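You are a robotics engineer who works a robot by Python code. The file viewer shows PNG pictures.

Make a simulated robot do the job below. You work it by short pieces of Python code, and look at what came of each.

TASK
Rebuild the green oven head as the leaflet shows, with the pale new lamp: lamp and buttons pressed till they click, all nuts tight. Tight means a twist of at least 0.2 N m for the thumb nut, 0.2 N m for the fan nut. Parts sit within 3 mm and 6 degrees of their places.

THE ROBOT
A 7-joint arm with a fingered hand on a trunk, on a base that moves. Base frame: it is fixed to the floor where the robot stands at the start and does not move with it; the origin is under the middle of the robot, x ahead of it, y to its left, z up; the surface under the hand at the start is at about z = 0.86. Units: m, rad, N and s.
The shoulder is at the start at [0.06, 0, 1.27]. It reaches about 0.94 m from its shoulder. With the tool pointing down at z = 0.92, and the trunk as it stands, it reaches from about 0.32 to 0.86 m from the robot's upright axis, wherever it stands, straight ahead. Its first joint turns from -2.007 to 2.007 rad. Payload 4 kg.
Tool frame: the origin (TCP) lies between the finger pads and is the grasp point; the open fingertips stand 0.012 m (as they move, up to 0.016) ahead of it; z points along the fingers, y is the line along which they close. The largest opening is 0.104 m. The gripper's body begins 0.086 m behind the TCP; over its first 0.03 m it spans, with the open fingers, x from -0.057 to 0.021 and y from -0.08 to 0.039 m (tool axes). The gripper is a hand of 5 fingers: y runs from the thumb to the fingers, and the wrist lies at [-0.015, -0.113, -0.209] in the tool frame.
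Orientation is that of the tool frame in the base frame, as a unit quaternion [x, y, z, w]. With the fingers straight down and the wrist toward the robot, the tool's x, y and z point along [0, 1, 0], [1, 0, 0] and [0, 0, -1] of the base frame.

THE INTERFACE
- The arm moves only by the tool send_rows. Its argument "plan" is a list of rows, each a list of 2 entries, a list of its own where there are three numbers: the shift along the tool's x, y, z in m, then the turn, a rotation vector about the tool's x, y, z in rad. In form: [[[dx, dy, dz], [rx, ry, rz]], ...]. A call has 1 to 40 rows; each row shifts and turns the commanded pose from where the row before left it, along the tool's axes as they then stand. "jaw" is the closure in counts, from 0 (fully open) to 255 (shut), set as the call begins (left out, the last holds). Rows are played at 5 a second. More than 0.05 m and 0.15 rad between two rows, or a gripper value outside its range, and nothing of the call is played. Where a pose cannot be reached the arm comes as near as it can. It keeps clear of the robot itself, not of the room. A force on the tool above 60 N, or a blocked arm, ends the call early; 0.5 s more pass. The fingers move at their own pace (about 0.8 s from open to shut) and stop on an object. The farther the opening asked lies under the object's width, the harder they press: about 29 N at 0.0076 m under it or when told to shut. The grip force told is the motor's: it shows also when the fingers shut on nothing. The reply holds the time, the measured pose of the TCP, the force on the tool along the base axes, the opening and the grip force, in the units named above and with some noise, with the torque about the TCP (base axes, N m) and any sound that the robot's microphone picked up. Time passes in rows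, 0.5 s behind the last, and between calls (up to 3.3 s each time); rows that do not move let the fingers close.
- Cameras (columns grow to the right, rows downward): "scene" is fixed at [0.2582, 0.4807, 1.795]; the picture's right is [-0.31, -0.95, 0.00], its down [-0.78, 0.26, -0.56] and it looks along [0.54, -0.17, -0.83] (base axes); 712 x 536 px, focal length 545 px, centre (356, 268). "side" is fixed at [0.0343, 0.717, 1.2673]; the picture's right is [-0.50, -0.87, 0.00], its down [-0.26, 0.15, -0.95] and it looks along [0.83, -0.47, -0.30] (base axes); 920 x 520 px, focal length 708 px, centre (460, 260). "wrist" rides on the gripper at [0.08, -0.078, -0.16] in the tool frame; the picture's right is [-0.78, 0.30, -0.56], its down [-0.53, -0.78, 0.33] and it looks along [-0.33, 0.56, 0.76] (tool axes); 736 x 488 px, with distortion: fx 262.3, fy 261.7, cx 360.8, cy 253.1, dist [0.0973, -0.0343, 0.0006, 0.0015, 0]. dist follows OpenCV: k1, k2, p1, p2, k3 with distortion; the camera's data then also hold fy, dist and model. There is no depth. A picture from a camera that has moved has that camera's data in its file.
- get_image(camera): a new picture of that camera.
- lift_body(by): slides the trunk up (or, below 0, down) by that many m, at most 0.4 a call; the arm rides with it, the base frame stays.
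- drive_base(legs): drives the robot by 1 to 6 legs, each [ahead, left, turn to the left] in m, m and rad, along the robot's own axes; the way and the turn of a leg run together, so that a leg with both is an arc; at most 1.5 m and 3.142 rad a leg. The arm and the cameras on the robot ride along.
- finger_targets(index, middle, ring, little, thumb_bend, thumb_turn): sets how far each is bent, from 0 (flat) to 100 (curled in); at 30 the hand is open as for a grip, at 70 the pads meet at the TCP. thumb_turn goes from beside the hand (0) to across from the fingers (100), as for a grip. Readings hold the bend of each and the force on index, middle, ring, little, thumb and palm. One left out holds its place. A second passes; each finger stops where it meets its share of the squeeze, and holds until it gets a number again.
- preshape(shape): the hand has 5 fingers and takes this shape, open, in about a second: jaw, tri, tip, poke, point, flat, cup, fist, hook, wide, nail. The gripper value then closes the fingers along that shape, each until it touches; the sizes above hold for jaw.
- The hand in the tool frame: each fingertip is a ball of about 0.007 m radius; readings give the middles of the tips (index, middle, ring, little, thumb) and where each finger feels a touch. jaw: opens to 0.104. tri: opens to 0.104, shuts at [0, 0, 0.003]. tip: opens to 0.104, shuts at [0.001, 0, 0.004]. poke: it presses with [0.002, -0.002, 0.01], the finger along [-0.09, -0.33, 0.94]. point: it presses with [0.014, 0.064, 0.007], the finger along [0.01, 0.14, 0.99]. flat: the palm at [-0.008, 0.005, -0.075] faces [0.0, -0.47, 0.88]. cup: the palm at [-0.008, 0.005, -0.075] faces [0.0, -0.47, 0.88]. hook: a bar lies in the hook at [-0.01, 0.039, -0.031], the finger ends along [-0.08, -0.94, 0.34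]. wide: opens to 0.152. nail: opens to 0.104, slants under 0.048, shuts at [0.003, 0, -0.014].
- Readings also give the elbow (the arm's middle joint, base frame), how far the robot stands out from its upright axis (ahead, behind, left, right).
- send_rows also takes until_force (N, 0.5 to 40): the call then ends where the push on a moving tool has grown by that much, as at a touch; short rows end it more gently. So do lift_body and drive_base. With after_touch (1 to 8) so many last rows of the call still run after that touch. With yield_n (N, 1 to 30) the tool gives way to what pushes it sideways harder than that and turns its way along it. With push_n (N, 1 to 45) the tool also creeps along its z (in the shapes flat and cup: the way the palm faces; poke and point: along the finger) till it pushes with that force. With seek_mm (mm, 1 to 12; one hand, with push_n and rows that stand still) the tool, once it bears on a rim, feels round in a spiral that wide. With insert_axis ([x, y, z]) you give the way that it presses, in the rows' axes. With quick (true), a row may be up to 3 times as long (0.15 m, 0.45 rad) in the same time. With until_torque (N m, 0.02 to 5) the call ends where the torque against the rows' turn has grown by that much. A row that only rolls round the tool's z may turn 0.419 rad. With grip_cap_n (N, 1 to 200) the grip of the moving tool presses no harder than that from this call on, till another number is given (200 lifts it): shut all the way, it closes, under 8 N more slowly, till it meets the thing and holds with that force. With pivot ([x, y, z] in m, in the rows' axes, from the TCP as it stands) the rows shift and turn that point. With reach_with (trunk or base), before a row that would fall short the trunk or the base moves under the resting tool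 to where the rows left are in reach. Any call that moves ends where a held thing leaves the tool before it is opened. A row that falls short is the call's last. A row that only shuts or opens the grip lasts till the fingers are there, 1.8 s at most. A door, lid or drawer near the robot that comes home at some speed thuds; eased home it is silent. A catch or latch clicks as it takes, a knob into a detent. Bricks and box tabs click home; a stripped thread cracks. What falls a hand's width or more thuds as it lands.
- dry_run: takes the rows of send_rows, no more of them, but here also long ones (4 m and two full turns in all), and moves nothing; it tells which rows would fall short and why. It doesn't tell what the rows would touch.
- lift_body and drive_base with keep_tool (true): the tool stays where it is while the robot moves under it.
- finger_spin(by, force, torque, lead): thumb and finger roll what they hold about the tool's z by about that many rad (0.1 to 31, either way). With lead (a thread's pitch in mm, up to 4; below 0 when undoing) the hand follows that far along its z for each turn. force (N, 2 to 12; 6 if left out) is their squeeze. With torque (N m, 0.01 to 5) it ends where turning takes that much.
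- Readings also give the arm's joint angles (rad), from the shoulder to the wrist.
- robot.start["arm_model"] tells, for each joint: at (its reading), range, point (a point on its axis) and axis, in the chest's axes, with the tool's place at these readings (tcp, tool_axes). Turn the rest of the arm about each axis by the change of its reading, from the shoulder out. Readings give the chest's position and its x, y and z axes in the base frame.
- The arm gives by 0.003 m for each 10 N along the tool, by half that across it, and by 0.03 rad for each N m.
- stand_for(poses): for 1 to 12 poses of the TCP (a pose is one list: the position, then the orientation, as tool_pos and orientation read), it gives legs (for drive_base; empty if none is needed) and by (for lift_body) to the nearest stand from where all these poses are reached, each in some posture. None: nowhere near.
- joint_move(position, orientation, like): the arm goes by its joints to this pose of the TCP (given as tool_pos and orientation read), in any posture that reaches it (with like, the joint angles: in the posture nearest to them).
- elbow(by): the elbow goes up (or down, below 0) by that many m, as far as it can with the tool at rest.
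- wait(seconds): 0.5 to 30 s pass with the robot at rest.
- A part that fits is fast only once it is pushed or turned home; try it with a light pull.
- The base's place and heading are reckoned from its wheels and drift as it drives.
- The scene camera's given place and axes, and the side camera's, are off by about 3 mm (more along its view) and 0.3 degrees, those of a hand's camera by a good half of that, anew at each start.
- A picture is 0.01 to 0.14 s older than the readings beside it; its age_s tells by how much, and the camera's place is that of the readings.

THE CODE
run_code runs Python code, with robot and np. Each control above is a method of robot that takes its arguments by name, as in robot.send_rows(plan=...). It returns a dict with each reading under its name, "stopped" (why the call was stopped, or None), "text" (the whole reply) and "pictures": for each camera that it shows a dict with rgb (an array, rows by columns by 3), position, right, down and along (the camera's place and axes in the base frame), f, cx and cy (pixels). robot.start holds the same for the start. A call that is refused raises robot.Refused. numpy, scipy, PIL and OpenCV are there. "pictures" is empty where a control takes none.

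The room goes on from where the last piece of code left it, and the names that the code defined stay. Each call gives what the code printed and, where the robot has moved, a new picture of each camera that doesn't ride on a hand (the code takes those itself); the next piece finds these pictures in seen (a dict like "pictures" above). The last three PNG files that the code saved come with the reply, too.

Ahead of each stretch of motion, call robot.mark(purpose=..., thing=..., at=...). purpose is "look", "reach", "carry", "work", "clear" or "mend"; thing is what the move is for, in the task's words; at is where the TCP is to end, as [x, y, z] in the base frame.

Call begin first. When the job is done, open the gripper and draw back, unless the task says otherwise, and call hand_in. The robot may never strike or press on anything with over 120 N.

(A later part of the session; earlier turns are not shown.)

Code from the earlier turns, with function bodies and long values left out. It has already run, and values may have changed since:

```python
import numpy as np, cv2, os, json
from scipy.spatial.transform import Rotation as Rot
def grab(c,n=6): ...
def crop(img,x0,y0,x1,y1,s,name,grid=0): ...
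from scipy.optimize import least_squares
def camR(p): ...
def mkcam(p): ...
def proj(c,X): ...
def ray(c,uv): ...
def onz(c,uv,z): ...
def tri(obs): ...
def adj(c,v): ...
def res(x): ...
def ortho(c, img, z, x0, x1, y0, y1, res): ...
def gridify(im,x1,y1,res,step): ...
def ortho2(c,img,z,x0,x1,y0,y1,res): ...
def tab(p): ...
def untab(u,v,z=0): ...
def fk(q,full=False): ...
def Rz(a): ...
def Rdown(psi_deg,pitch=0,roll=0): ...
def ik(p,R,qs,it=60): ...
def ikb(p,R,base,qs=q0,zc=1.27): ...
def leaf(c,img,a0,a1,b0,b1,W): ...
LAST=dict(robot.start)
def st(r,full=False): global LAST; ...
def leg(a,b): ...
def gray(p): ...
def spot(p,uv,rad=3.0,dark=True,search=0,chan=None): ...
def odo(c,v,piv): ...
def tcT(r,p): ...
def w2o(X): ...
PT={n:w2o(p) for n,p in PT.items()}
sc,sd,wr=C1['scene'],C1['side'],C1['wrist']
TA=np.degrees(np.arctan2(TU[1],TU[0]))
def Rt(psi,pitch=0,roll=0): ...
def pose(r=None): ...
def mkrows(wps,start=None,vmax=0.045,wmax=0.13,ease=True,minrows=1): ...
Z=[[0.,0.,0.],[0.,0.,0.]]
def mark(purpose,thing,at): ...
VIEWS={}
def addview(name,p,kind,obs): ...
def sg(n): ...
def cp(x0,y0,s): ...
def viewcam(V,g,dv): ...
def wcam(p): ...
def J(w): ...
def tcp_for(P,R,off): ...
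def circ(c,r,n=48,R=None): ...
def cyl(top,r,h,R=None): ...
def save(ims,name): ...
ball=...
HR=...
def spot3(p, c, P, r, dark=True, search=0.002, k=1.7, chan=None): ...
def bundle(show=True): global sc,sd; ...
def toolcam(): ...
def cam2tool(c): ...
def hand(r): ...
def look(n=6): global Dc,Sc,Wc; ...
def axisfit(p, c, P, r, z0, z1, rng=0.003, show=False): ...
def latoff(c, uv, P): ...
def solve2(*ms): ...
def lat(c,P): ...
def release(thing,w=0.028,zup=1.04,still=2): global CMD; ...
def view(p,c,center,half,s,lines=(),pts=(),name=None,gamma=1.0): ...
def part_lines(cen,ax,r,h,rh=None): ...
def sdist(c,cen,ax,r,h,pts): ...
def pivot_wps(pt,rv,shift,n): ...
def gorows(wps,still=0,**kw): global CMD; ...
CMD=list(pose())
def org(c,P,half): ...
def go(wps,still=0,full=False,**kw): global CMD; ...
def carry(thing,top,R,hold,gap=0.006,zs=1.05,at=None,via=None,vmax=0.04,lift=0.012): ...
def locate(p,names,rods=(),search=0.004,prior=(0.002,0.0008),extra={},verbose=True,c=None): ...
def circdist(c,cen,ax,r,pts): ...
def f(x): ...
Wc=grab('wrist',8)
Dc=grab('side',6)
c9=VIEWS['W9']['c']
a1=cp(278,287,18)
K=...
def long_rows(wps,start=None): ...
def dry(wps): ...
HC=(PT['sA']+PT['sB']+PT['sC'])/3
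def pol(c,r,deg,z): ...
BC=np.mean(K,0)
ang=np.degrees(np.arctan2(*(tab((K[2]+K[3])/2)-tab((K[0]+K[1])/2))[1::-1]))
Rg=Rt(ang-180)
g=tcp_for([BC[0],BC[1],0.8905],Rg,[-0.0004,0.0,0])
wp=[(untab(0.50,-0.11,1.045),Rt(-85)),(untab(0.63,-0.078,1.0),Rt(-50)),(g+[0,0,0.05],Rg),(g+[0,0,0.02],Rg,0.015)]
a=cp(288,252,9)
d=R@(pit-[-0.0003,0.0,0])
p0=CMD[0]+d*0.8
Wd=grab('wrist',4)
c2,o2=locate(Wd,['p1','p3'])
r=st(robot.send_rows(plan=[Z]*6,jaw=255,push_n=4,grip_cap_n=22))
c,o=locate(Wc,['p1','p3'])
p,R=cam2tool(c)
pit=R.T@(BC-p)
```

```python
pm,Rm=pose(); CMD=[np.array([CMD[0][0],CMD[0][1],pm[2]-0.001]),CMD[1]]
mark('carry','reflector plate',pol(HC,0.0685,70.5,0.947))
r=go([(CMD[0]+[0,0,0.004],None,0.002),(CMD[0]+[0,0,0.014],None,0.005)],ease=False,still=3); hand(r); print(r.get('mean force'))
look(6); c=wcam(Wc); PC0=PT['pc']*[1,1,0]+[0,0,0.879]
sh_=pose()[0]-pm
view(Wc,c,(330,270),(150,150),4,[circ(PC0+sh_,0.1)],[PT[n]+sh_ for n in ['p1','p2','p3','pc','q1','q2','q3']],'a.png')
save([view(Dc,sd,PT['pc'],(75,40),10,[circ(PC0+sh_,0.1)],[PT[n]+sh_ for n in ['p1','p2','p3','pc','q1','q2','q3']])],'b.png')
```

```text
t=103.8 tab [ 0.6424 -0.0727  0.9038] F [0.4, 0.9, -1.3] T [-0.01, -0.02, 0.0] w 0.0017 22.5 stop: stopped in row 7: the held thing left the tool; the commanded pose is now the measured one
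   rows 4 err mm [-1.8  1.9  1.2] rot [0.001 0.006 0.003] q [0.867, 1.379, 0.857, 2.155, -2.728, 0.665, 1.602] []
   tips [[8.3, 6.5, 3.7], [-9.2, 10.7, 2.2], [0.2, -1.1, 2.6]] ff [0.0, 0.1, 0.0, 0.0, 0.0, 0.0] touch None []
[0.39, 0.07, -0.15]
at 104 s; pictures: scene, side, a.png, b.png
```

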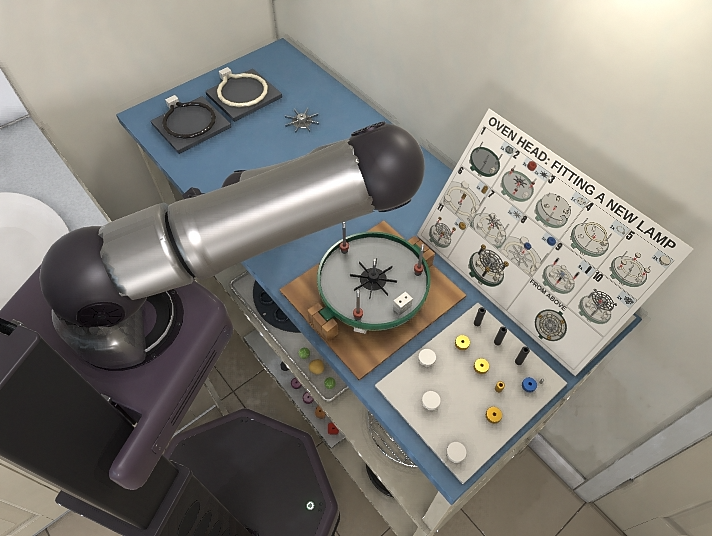

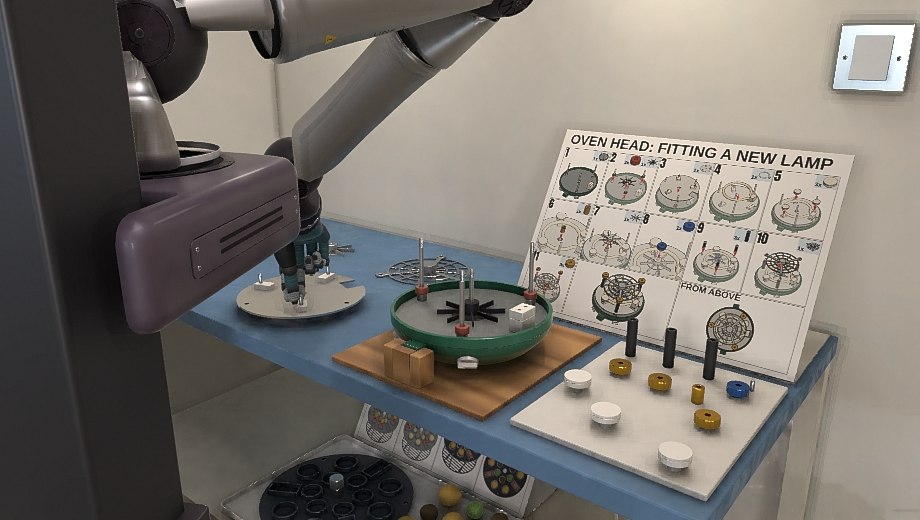

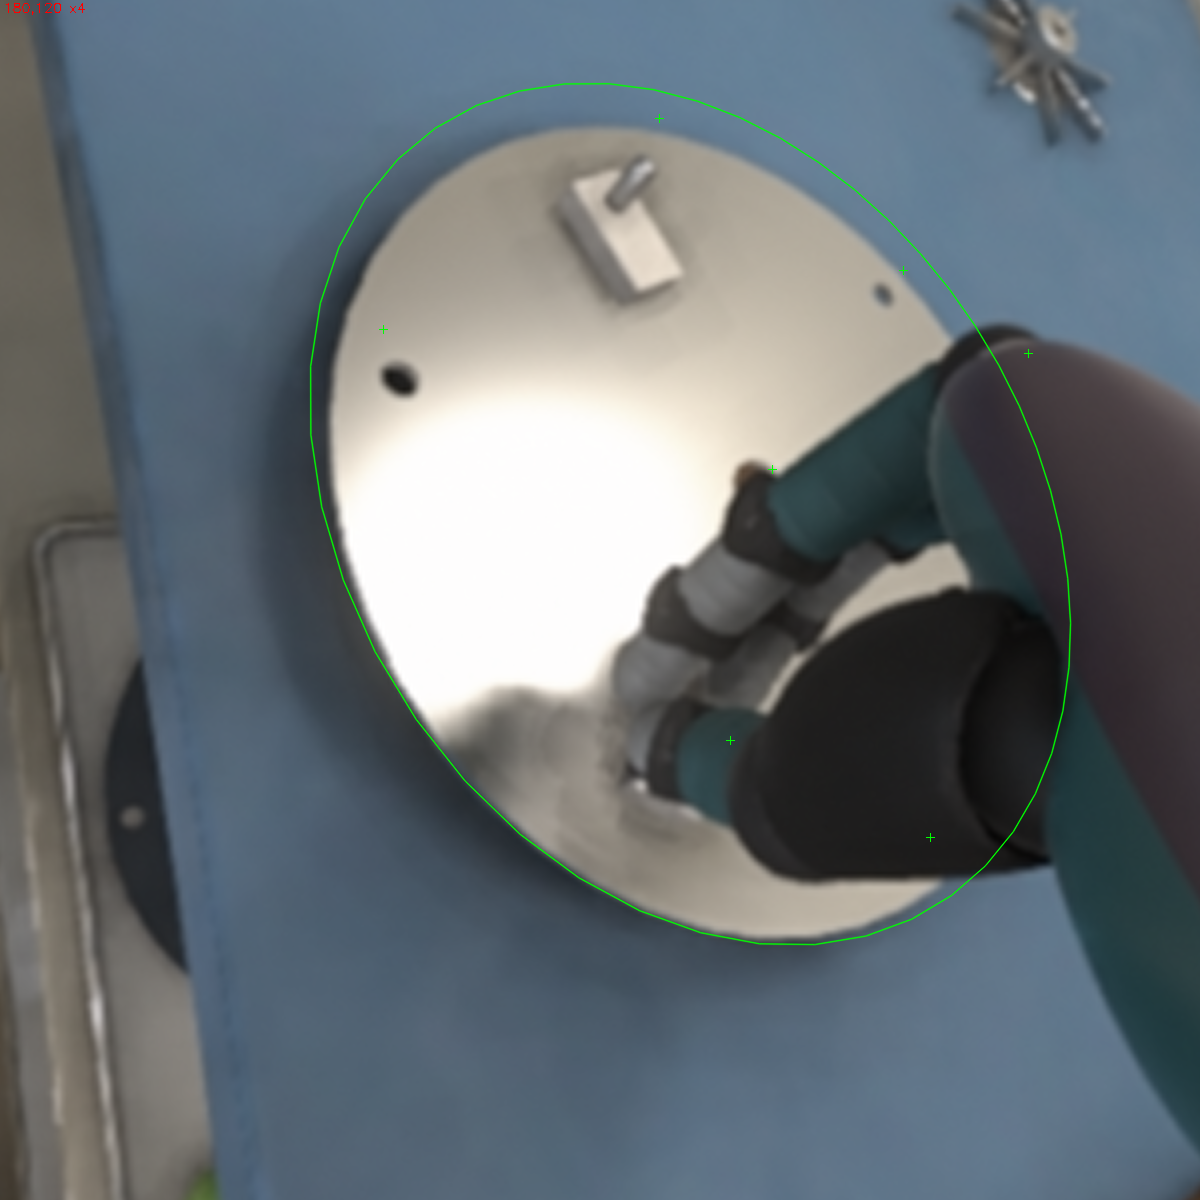

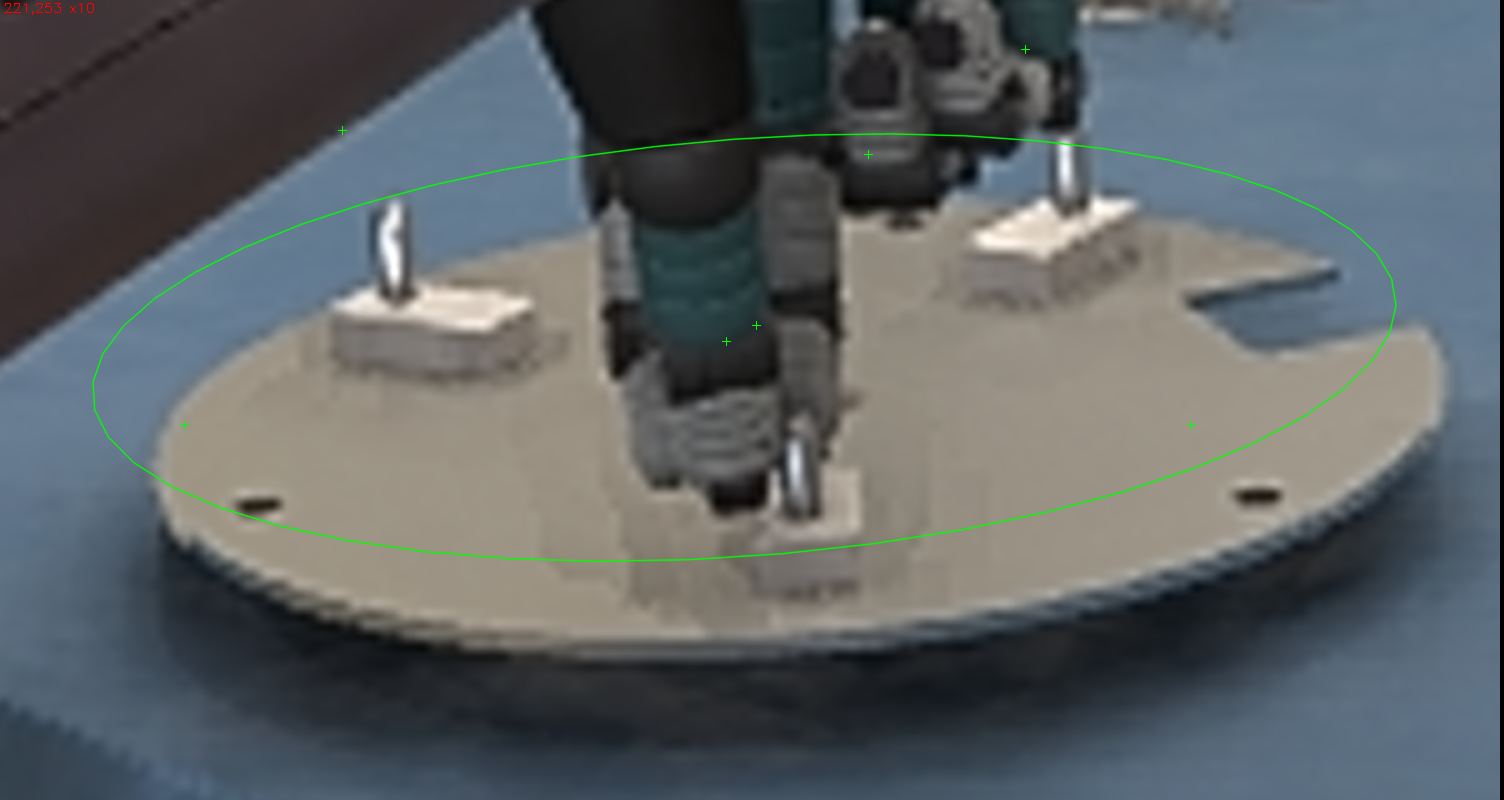

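```python
# plate model: origin at the middle of its top, x toward hole p1 (opposite the notch)
def PLM(r,deg,z): return np.array([r*np.cos(np.radians(deg)),r*np.sin(np.radians(deg)),z])
a0=68.5
PM={'pc':np.zeros(3),'p1':PLM(.088,0,0),'p2':PLM(.088,120,0),'p3':PLM(.088,240,0),'q1':PLM(.0745,19.3-a0,.0247),'q2':PLM(.0745,-76.5-a0,.0247),'q3':PLM(.0745,139-a0,.0247)}
def platefit(obs,x0,flat=True,rims=()):
    def T(x):
        return (np.array([x[0],x[1],0.879]),Rz(x[2])) if flat else (x[:3],Rot.from_rotvec([x[4],x[5],0]).as_matrix()@Rz(x[3]))
    def f(x):
        t,R=T(x); r=[(proj(c,t+R@PM[n])-uv)/s_ for c,n,uv,s_ in obs]
        r+=[sdist(c,t-R[:,2]*0.00125,R[:,2],0.1,0.0025,pts)/s_ for c,pts,s_ in rims]
        return np.concatenate(r)
    s=least_squares(f,x0,x_scale=1e-3 if flat else [1e-3]*3+[1e-2]*3,loss='soft_l1',f_scale=2); print('   res',np.round(s.fun,1)); return (*T(s.x),s.x)
a=cp(180,120,4); a1=cp(221,253,10); c=wcam(Wc)
obs=[(c,'p1',a(399,379),.7),(c,'p3',a(883,294),.7),(sd,'p1',a1(258,505),.3),(sd,'p2',a1(1257,496),.3),(sd,'p3',a1(905,220),.4),(sd,'q1',a1(392,197),.5),(sd,'q3',a1(797,418),.5)]
t,Rp,x=platefit(obs,[*PT['pc'][:2],np.radians(a0+TA)]); print(tab(t),np.degrees(x[2])-TA)
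for n in PM: PT[n]=t+Rp@PM[n]
for V in VIEWS.values():
    for n in list(V['obs']):
        if n in PM or n in('red1','red2','red3','bfan','q3f'):
            PT['old_'+n]=PT.get('old_'+n,PT[n].copy()); V['obs']['old_'+n]=V['obs'].pop(n)
aq=np.degrees(x[2])-TA-76.5-a0; print('q2 at',aq)
print(Rt(aq,24)[:,2],Rt(aq,-24)[:,2],Rt(aq)[:,1])
```

```text
res [ 2.7  0.8  0.7  0.8 -1.2 -0.7 -0.6 -0.2 -0.4  0.8 -0.9  2.   0.4 -1. ]
[ 0.6933 -0.1279  0.879 ] 70.1951399699376
q2 at -74.8048600300624
[-0.2457  0.3241 -0.9135] [ 0.2457 -0.3241 -0.9135] [ 0.6042 -0.7968  0.    ]
at 104 s; pictures: none, as the robot has not moved
```

```python
PCc=t.copy(); Rg=Rt(aq,25)
def plate_grasp(PCc,aq):
    Rg=Rt(aq,25); th=pol(PCc,0.0657,aq,0.8951); fi=pol(PCc,0.1059,aq,0.8750)
    return (th+fi)/2-Rg@np.array([-0.0002,-0.0005,0.0035]),Rg
g,Rg=plate_grasp(PCc,aq); print(tab(g))
CMD=list(pose()); p0=CMD[0].copy()
wp=[(p0+[0,0,0.04],None),((p0+g)/2*[1,1,0]+[0,0,0.96],Rt(-58,13)),(g+[0,0,0.05],Rg),(g+[0,0,0.03],Rg,0.012)]
tq=pol(HC,0.085,-145,1.03)
dry(wp+[(g,None),(g+[0,0,0.16],None),(tq+[0,0,0.02],Rt(-145,25)),(tq-[0,0,0.085],None)])
mark('mend','reflector plate',g)
r=go([(p0+[0,0,0.022],None,0.015)],ease=False)
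r=go(wp,vmax=0.035,wmax=0.11,still=1,jaw=J(0.043)); hand(r)
look(8); c=wcam(Wc)
view(Wc,c,(368,244),(368,244),2,[circ(PCc,0.1)],[PT[n] for n in ['p1','p2','p3','pc','q1','q2','q3']],'a.png')
save([view(Dc,sd,PT['q2'],(70,55),8,[circ(PCc,0.1)],[PT[n] for n in ['p1','p2','p3','pc','q1','q2','q3']])],'b.png')
```

```text
[ 0.7165 -0.2125  0.888 ]
every row is in reach

t=104.8 tab [ 0.6432 -0.0714  0.9248] F [0.0, -0.2, -0.4] T [-0.02, 0.02, 0.02] w 0.0002 22.2 stop: None
   rows 2 err mm [ 0.2  1.5 -1. ] rot [-0. -0. -0.] q [0.873, 1.309, 0.888, 2.189, -2.663, 0.649, 1.595] []
t=107.6 tab [ 0.718  -0.2135  0.9161] F [0.0, -0.4, 0.3] T [0.0, 0.01, 0.0] w 0.0412 0.0 stop: None
   rows 10 err mm [ 1.8 -0.3 -1.9] rot [ 0.    -0.001  0.004] q [0.421, 1.318, 0.834, 1.356, -1.302, 0.829, 1.047] []
   tips [[9.0, 27.9, 4.8], [-9.1, 28.3, 3.7], [-0.2, -29.7, 3.2]] ff [0.0, 0.1, 0.0, 0.0, 0.0, 0.0] touch None []
at 108 s; pictures: scene, side, a.png, b.png
```

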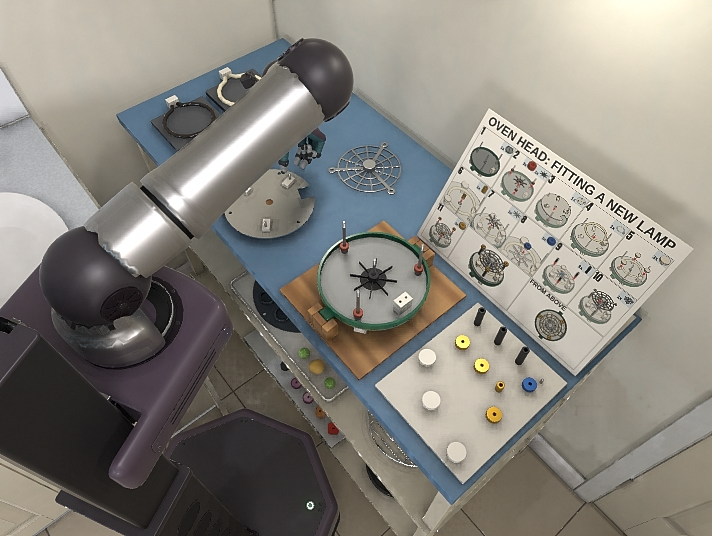

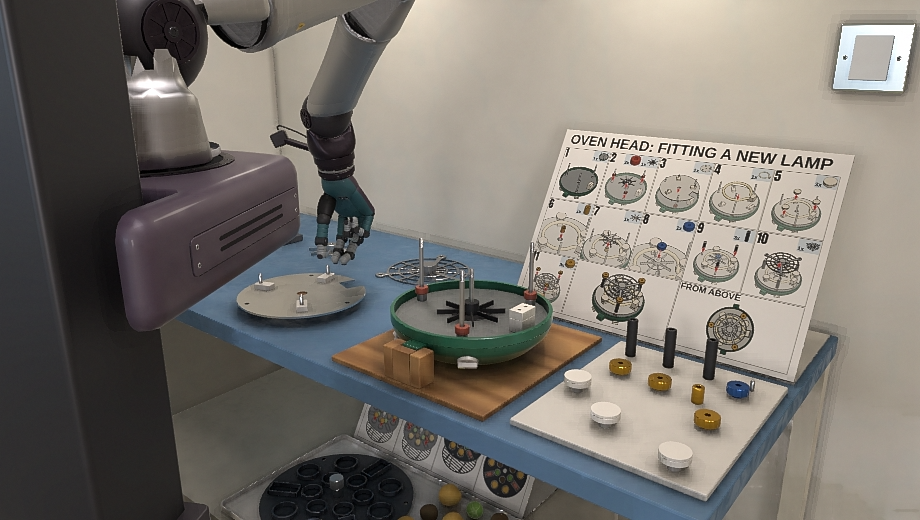

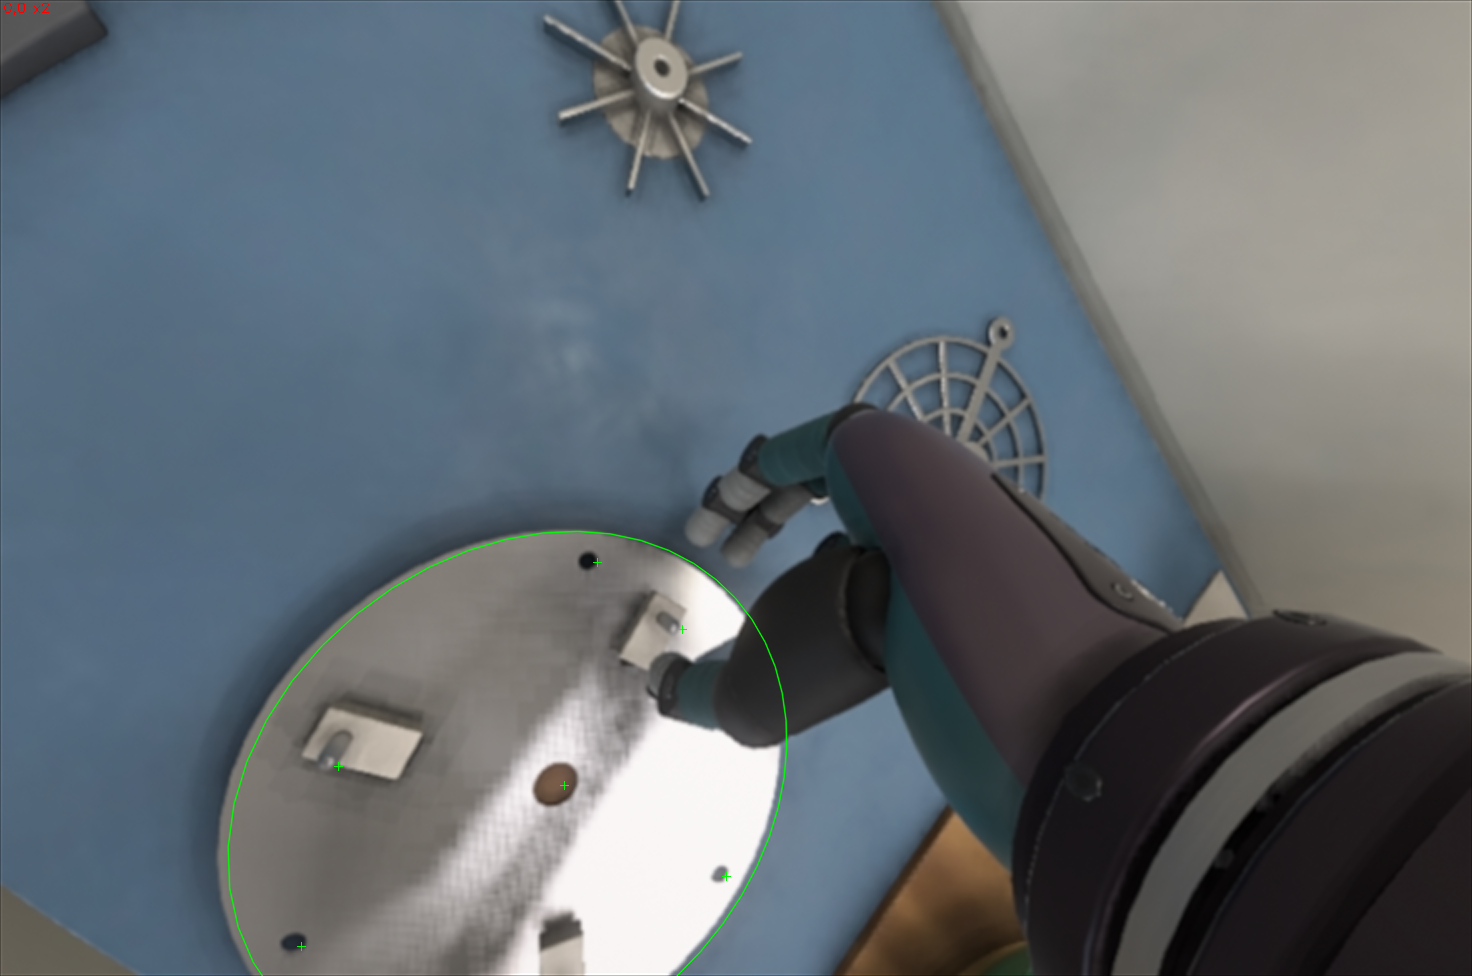

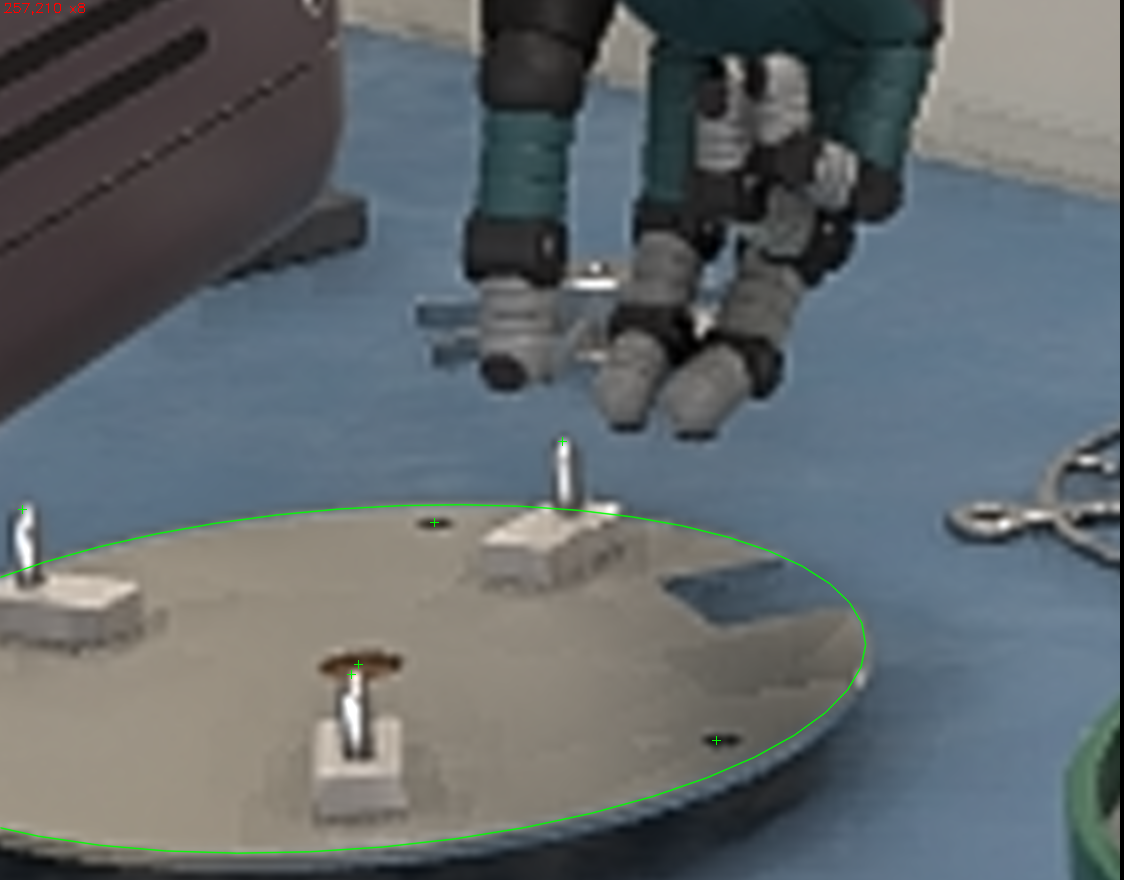

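```python
HR.update(pc=0.0082,p1=.0036,p2=.0036,p3=.0036,g2=0.0033,sfan=0.0033)
def plate_obs(p,c,t,Rp,names=('pc','p1','p2','p3'),search=0.005,sg_=0.25):
    out=[]
    for n in names:
        uv,s=spot3(p,c,t+Rp@PM[n],HR[n],search=search,k=1.5)
        if uv is not None and s>12: out.append((c,n,uv,sg_))
    return out
c=wcam(Wc); ow=plate_obs(Wc,c,t,Rp); od=plate_obs(Dc,sd,t,Rp,('p1','p2','p3')); os_=plate_obs(Sc,sc,t,Rp,('p1','p2','pc'))
for O in (ow,od,os_): print([(n,tab(onz(cc,uv,0.879))[:2]) for cc,n,uv,_ in O])
tw,Rw,xw=platefit(ow,[*t[:2],x[2]]); print(tab(tw),np.degrees(xw[2])-TA)
tw,Rw,xw=platefit(ow,[*t,x[2],0,0],flat=False); print(tab(tw),xw[3:])
tf,Rf,xf=platefit(od+os_,[*t[:2],x[2]]); print(tab(tf),np.degrees(xf[2])-TA)
save([view(Wc,c,PT['q2'],(30,30),14),view(Wc,c,PT['q1'],(38,30),11)],'a.png'); print(org(c,PT['q2'],30),org(c,PT['q1'],(38,30)))
W10=Wc
```

```text
[('pc', array([ 0.6962, -0.1263])), ('p2', array([ 0.6102, -0.1422])), ('p3', array([ 0.753 , -0.1929]))]
[('p1', array([ 0.7214, -0.0448])), ('p2', array([ 0.6058, -0.1441])), ('p3', array([ 0.7494, -0.1946]))]
[('p1', array([ 0.7213, -0.0449])), ('p2', array([ 0.6059, -0.1435])), ('pc', array([ 0.693 , -0.1283]))]
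   res [-0.5  0.4  1.5  1.1 -0.2 -1.9]
[ 0.6962 -0.1262  0.879 ] 70.48026182358385
   res [0. 0. 0. 0. 0. 0.]
[ 0.6957 -0.126   0.8778] [1.6129 0.0048 0.0025]
   res [-0.2 -0.2 -0.2  0.   0.1 -0.2 -0.4 -0.3  0.9 -0.4  0.1  1.1]
[ 0.6923 -0.1279  0.879 ] 70.55670437510193
(311, 284) (131, 353)
at 108 s; pictures: a.png
```

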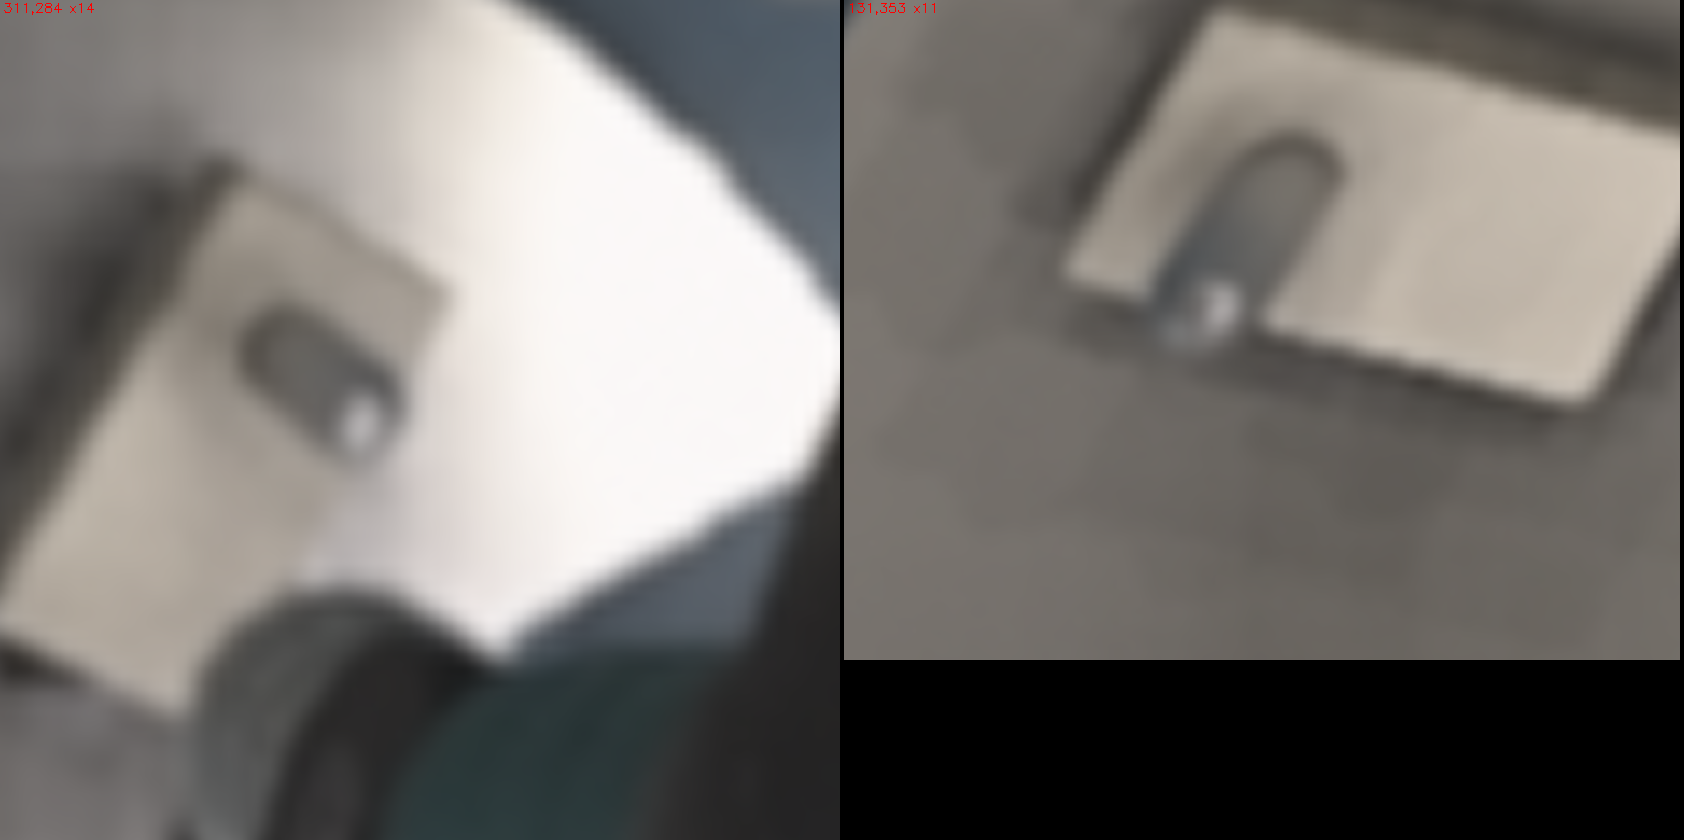

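```python
t,Rp,x=tf,Rf,xf
for n in PM: PT[n]=t+Rp@PM[n]
ex={n:(uv,0.25) for _,n,uv,_ in ow}; ex['p1']=(spot(Wc,np.array([293,942])/2,8),0.4)
ex['sfan']=(spot(Wc,np.array([661,68])/2,7),0.7); ex['g2']=(np.array([1001,331])/2,0.6)
c,o=locate(Wc,[],extra=ex,prior=(0.004,0.003))
p,R=cam2tool(c); print('true-cmd',p-CMD[0],'true-reading',p-pose()[0],Rot.from_matrix(R@CMD[1].T).as_rotvec())
a=cp(311,284,14); pf=onz(c,a(288,350),0.8873); print('pin foot',tab(pf),np.linalg.norm((pf-t)[:2]),np.degrees(np.arctan2(*(tab(pf)-tab(t))[1::-1])))
a=cp(131-844/11,353,11); pf1=onz(c,a(1292,178),0.8873); print('q1 foot',np.linalg.norm((pf1-t)[:2]),np.degrees(np.arctan2(*(tab(pf1)-tab(t))[1::-1])),np.degrees(x[2])-TA)
def balls(c,p,R,r=None): 
    r=r or LAST; return [ball(c,p+R@np.array(r['fingertips'][i])) for i in (0,1,4)]
pr,Rr=pose()
save([view(Dc,sd,p,(28,22),14,balls(sd,p,R)),view(Dc,sd,p,(28,22),14,balls(sd,pr,Rr))],'a.png')
save([view(Sc,sc,p,(22,18),16,balls(sc,p,R)),view(Sc,sc,p,(22,18),16,balls(sc,pr,Rr))],'b.png')
print(LAST['robot x, y, heading'],LAST['chest position'],LAST['chest axes'])
```

```text
cam corr [ 0.0009 -0.0047 -0.0023 -0.0024 -0.0037  0.0022] {'pc': [0.1, -0.3], 'p2': [-0.1, -0.2], 'p3': [0.1, 0.2], 'p1': [-0.2, 0.7], 'sfan': [0.0, 0.3], 'g2': [0.3, -0.2]} []
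true-cmd [ 0.0014 -0.0015 -0.0001] true-reading [-0.0004 -0.0012  0.0018] [ 0.0057 -0.0048  0.0032]
pin foot [ 0.7121 -0.2004  0.8873] 0.07518528096441941 -74.75003153556965
q1 foot 0.07490889287390767 20.765778587692623 70.55670437510193
[0.6341, 0.6925, -0.696] [0.6365, 0.6915, 1.2727] [[0.7705, -0.6374, -0.0021], [0.6374, 0.7705, -0.0003], [0.0018, -0.0011, 1.0]]
at 108 s; pictures: a.png, b.png
```

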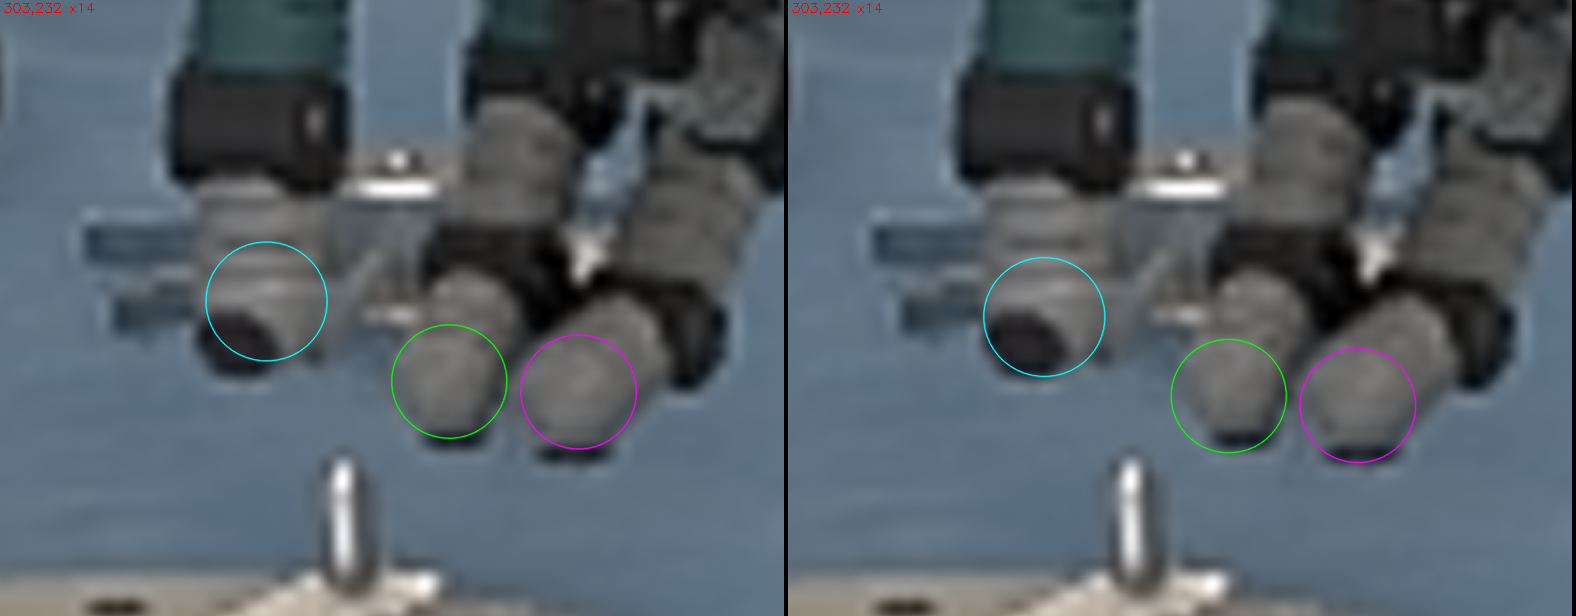

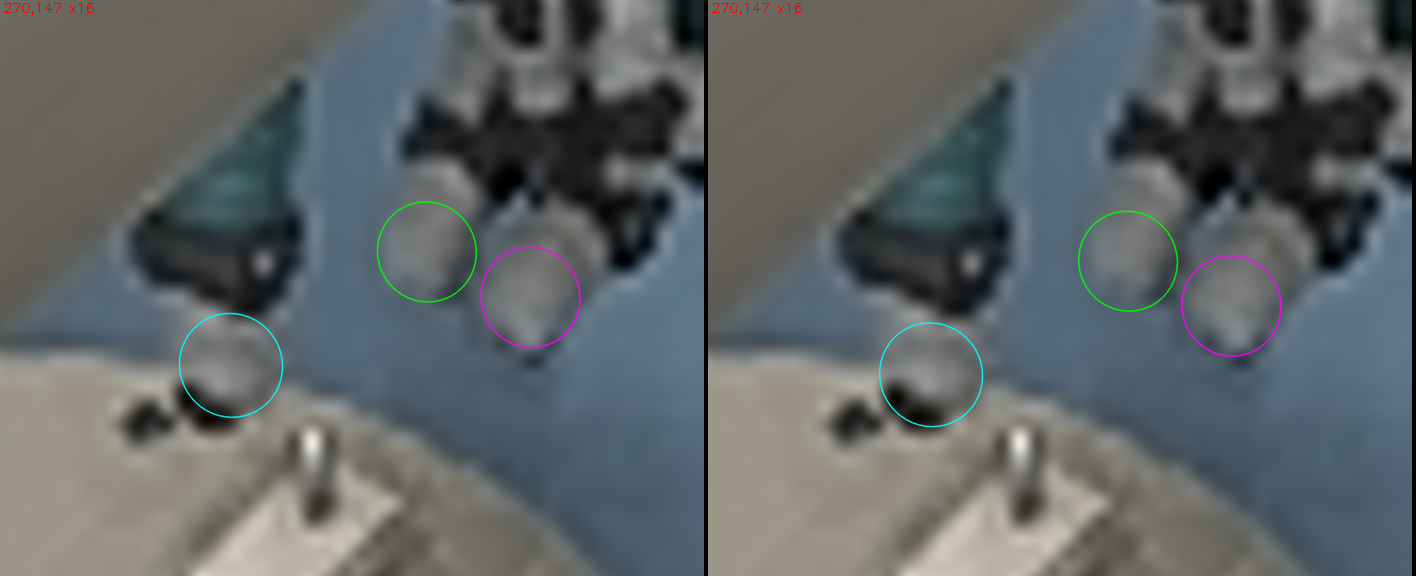

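```python
PM['q2']=PLM(.075,-74.75-70.56,.0247); PM['q1']=PLM(.075,20.77-70.56,.0247); PM['q3']=PLM(.075,139-a0,.0247)
aq=-74.75; PCc=t.copy()
def plate_grasp(PCc,aq):
    Rg=Rt(aq,25); th=pol(PCc,0.0662,aq,0.8953); fi=pol(PCc,0.1059,aq,0.8752)
    return (th+fi)/2-Rg@np.array([-0.0002,-0.0005,0.0035]),Rg
g,Rg=plate_grasp(PCc,aq); gc=g-(p-CMD[0])
r=go([(gc+[0,0,0.004],Rg,0.005),(gc,Rg,0.0013)],ease=False,until_force=3); hand(r)
look(6); c=wcam(Wc)
def plate_cam(Wc,t,Rp,c=None,verbose=True):
    # the plate's pose in the hand camera's stated frame
    c=c or wcam(Wc); ow=plate_obs(Wc,c,t,Rp,search=0.006); print([o_[1] for o_ in ow])
    return ow
ow=plate_cam(Wc,t,Rp); c,o=locate(Wc,[],extra={n:(uv,.25) for _,n,uv,_ in ow},prior=(0.003,0.003)); p,R=cam2tool(c)
tips=[p+R@np.array(r['fingertips'][i]) for i in (0,1,4)]
print('off target',R.T@(p-g),[(round(float(np.linalg.norm((q-t)[:2])),4),round(float(q[2]),4)) for q in tips],'pin in tool',R.T@(pf+[0,0,0.008]-p))
save([view(Wc,c,p,(50,55),7,[circ(t,0.1)]+balls(c,p,R)),view(Dc,sd,p,(32,26),13,balls(sd,p,R))],'a.png')
```

```text
t=109.6 tab [ 0.7169 -0.2121  0.8887] F [-0.2, -0.2, -0.1] T [-0.01, 0.0, 0.01] w 0.0412 0.1 stop: None
   rows 9 err mm [ 2.3 -0.5  0.4] rot [ 0.001 -0.002  0.   ] q [0.401, 1.361, 0.792, 1.337, -1.326, 0.782, 1.066] []
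   tips [[9.0, 27.9, 4.8], [-9.1, 28.3, 3.7], [-0.2, -29.7, 3.2]] ff [0.0, 0.0, 0.1, 0.0, 0.0, 0.1] touch None []
['pc', 'p2', 'p3']
   cam corr [ 0.0006  0.0004 -0.0011 -0.002  -0.0022  0.0003] {'pc': [-0.1, 0.0], 'p2': [0.1, -0.1], 'p3': [0.0, 0.0]} []
off target [-0.0001 -0.001  -0.0007] [(0.111, 0.8732), (0.1118, 0.874), (0.0591, 0.8989)] pin in tool [-0.0001 -0.0136 -0.0003]
at 110 s; pictures: scene, side, a.png
```

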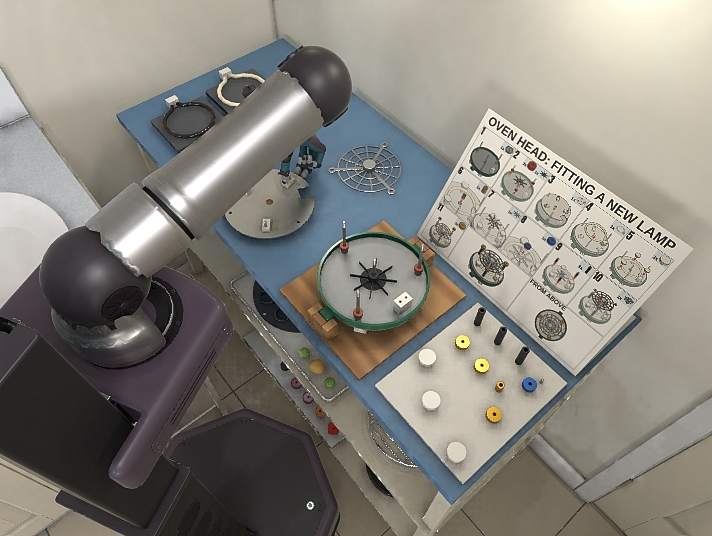

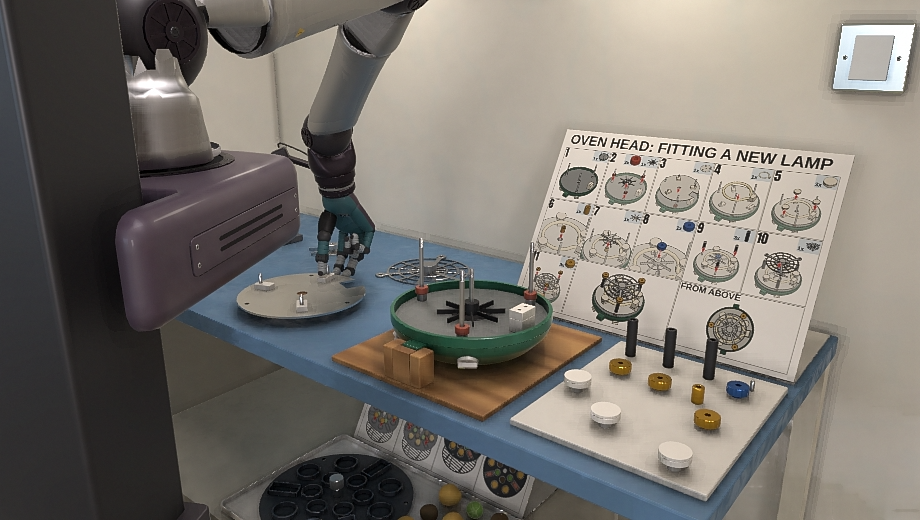

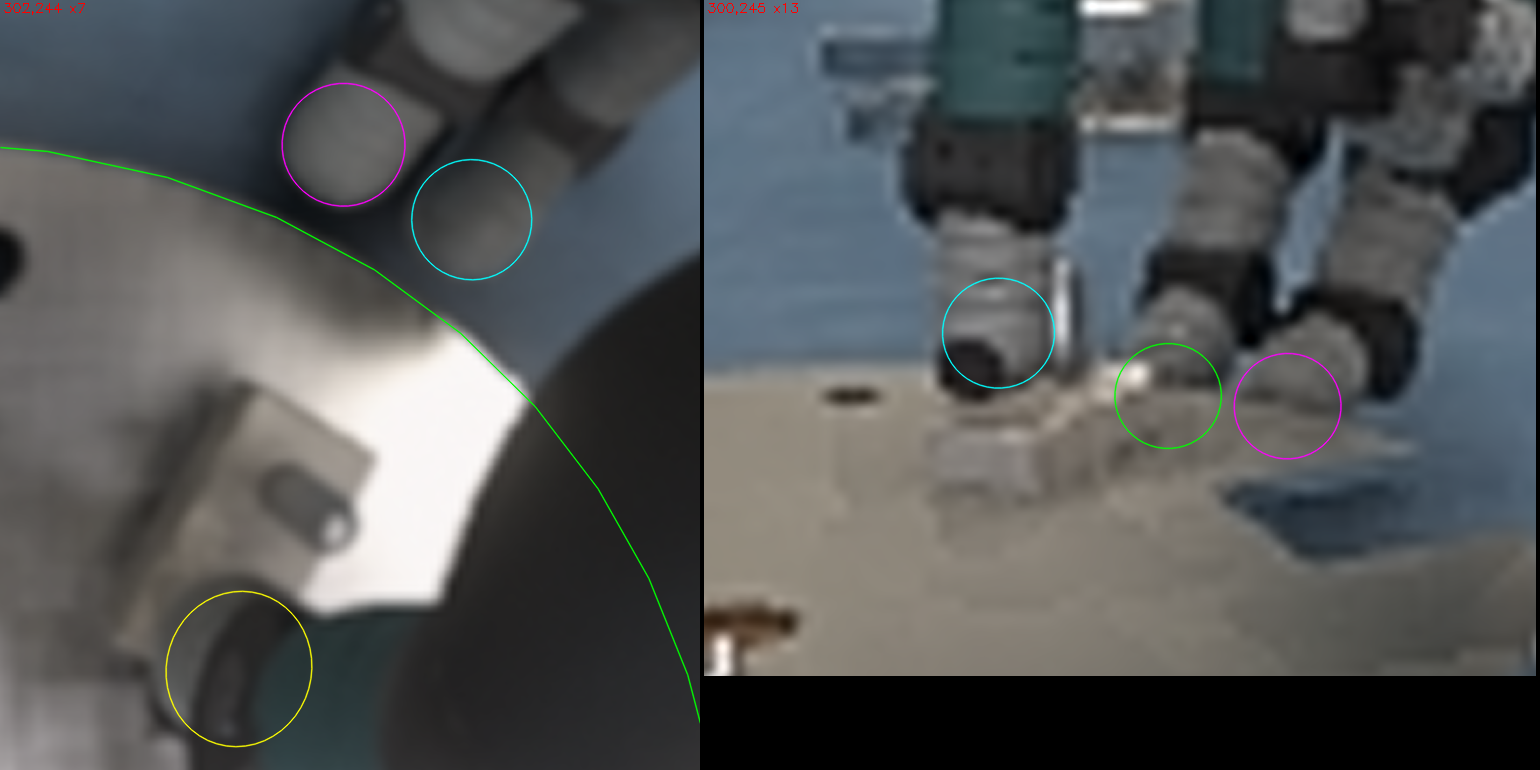

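```python
r=gorows([(CMD[0]+CMD[1]@np.array([0,0.0008,0.0003]),None)],still=5,jaw=255,grip_cap_n=12); hand(r)
look(6); c=wcam(Wc)
def plate_in_cam(Wc,t0,R0,c=None,search=0.006):
    c=c or wcam(Wc); ow=plate_obs(Wc,c,t0,R0,search=search)
    rv=Rot.from_matrix(R0); yaw=np.arctan2(R0[1,0],R0[0,0]); tl=Rot.from_matrix(R0@Rz(-yaw)).as_rotvec()
    tt,RR,xx=platefit(ow,[*t0,yaw,tl[0],tl[1]],flat=False); print('  ',[o_[1] for o_ in ow],tab(tt),'yaw',np.degrees(xx[3])-TA,'tilt deg',np.degrees(xx[4:]))
    return tt,RR
c=dict(c,t=c['t']+[-0.002,-0.0022,0.0003])
tt,RR=plate_in_cam(Wc,t,Rp,c); p,R=cam2tool(c)
save([view(Wc,c,p,(50,55),7,[circ(tt,0.1,R=RR)]+balls(c,p,R)),view(Dc,sd,PT['pc'],(75,45),6,[circ(t,0.1)])],'a.png')
```

```text
t=111.5 tab [ 0.7148 -0.2119  0.8869] F [-0.2, -0.8, 1.5] T [-0.05, -0.01, -0.04] w 0.0247 12.2 stop: None
   err mm [-0.1 -0.6 -0.8] rot [ 0.001 -0.002  0.   ] q [0.401, 1.361, 0.789, 1.339, -1.33, 0.778, 1.068] []
   tips [[9.0, 18.7, 4.1], [-9.3, 18.6, 3.2], [-0.1, -22.1, 3.2]] ff [6.6, 4.6, 0.0, 0.1, 13.8, 0.0] touch [[0.0093, 0.0155, 0.0062], [-0.0081, 0.0151, 0.0047], None, None, [0.0, -0.0202, 0.0018]] []
   res [-0. -0. -0. -0.  0.  0.]
   ['pc', 'p2', 'p3'] [ 0.69   -0.1282  0.8801] yaw 70.50494443318387 tilt deg [1.4836 1.0541]
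at 112 s; pictures: scene, side, a.png
```

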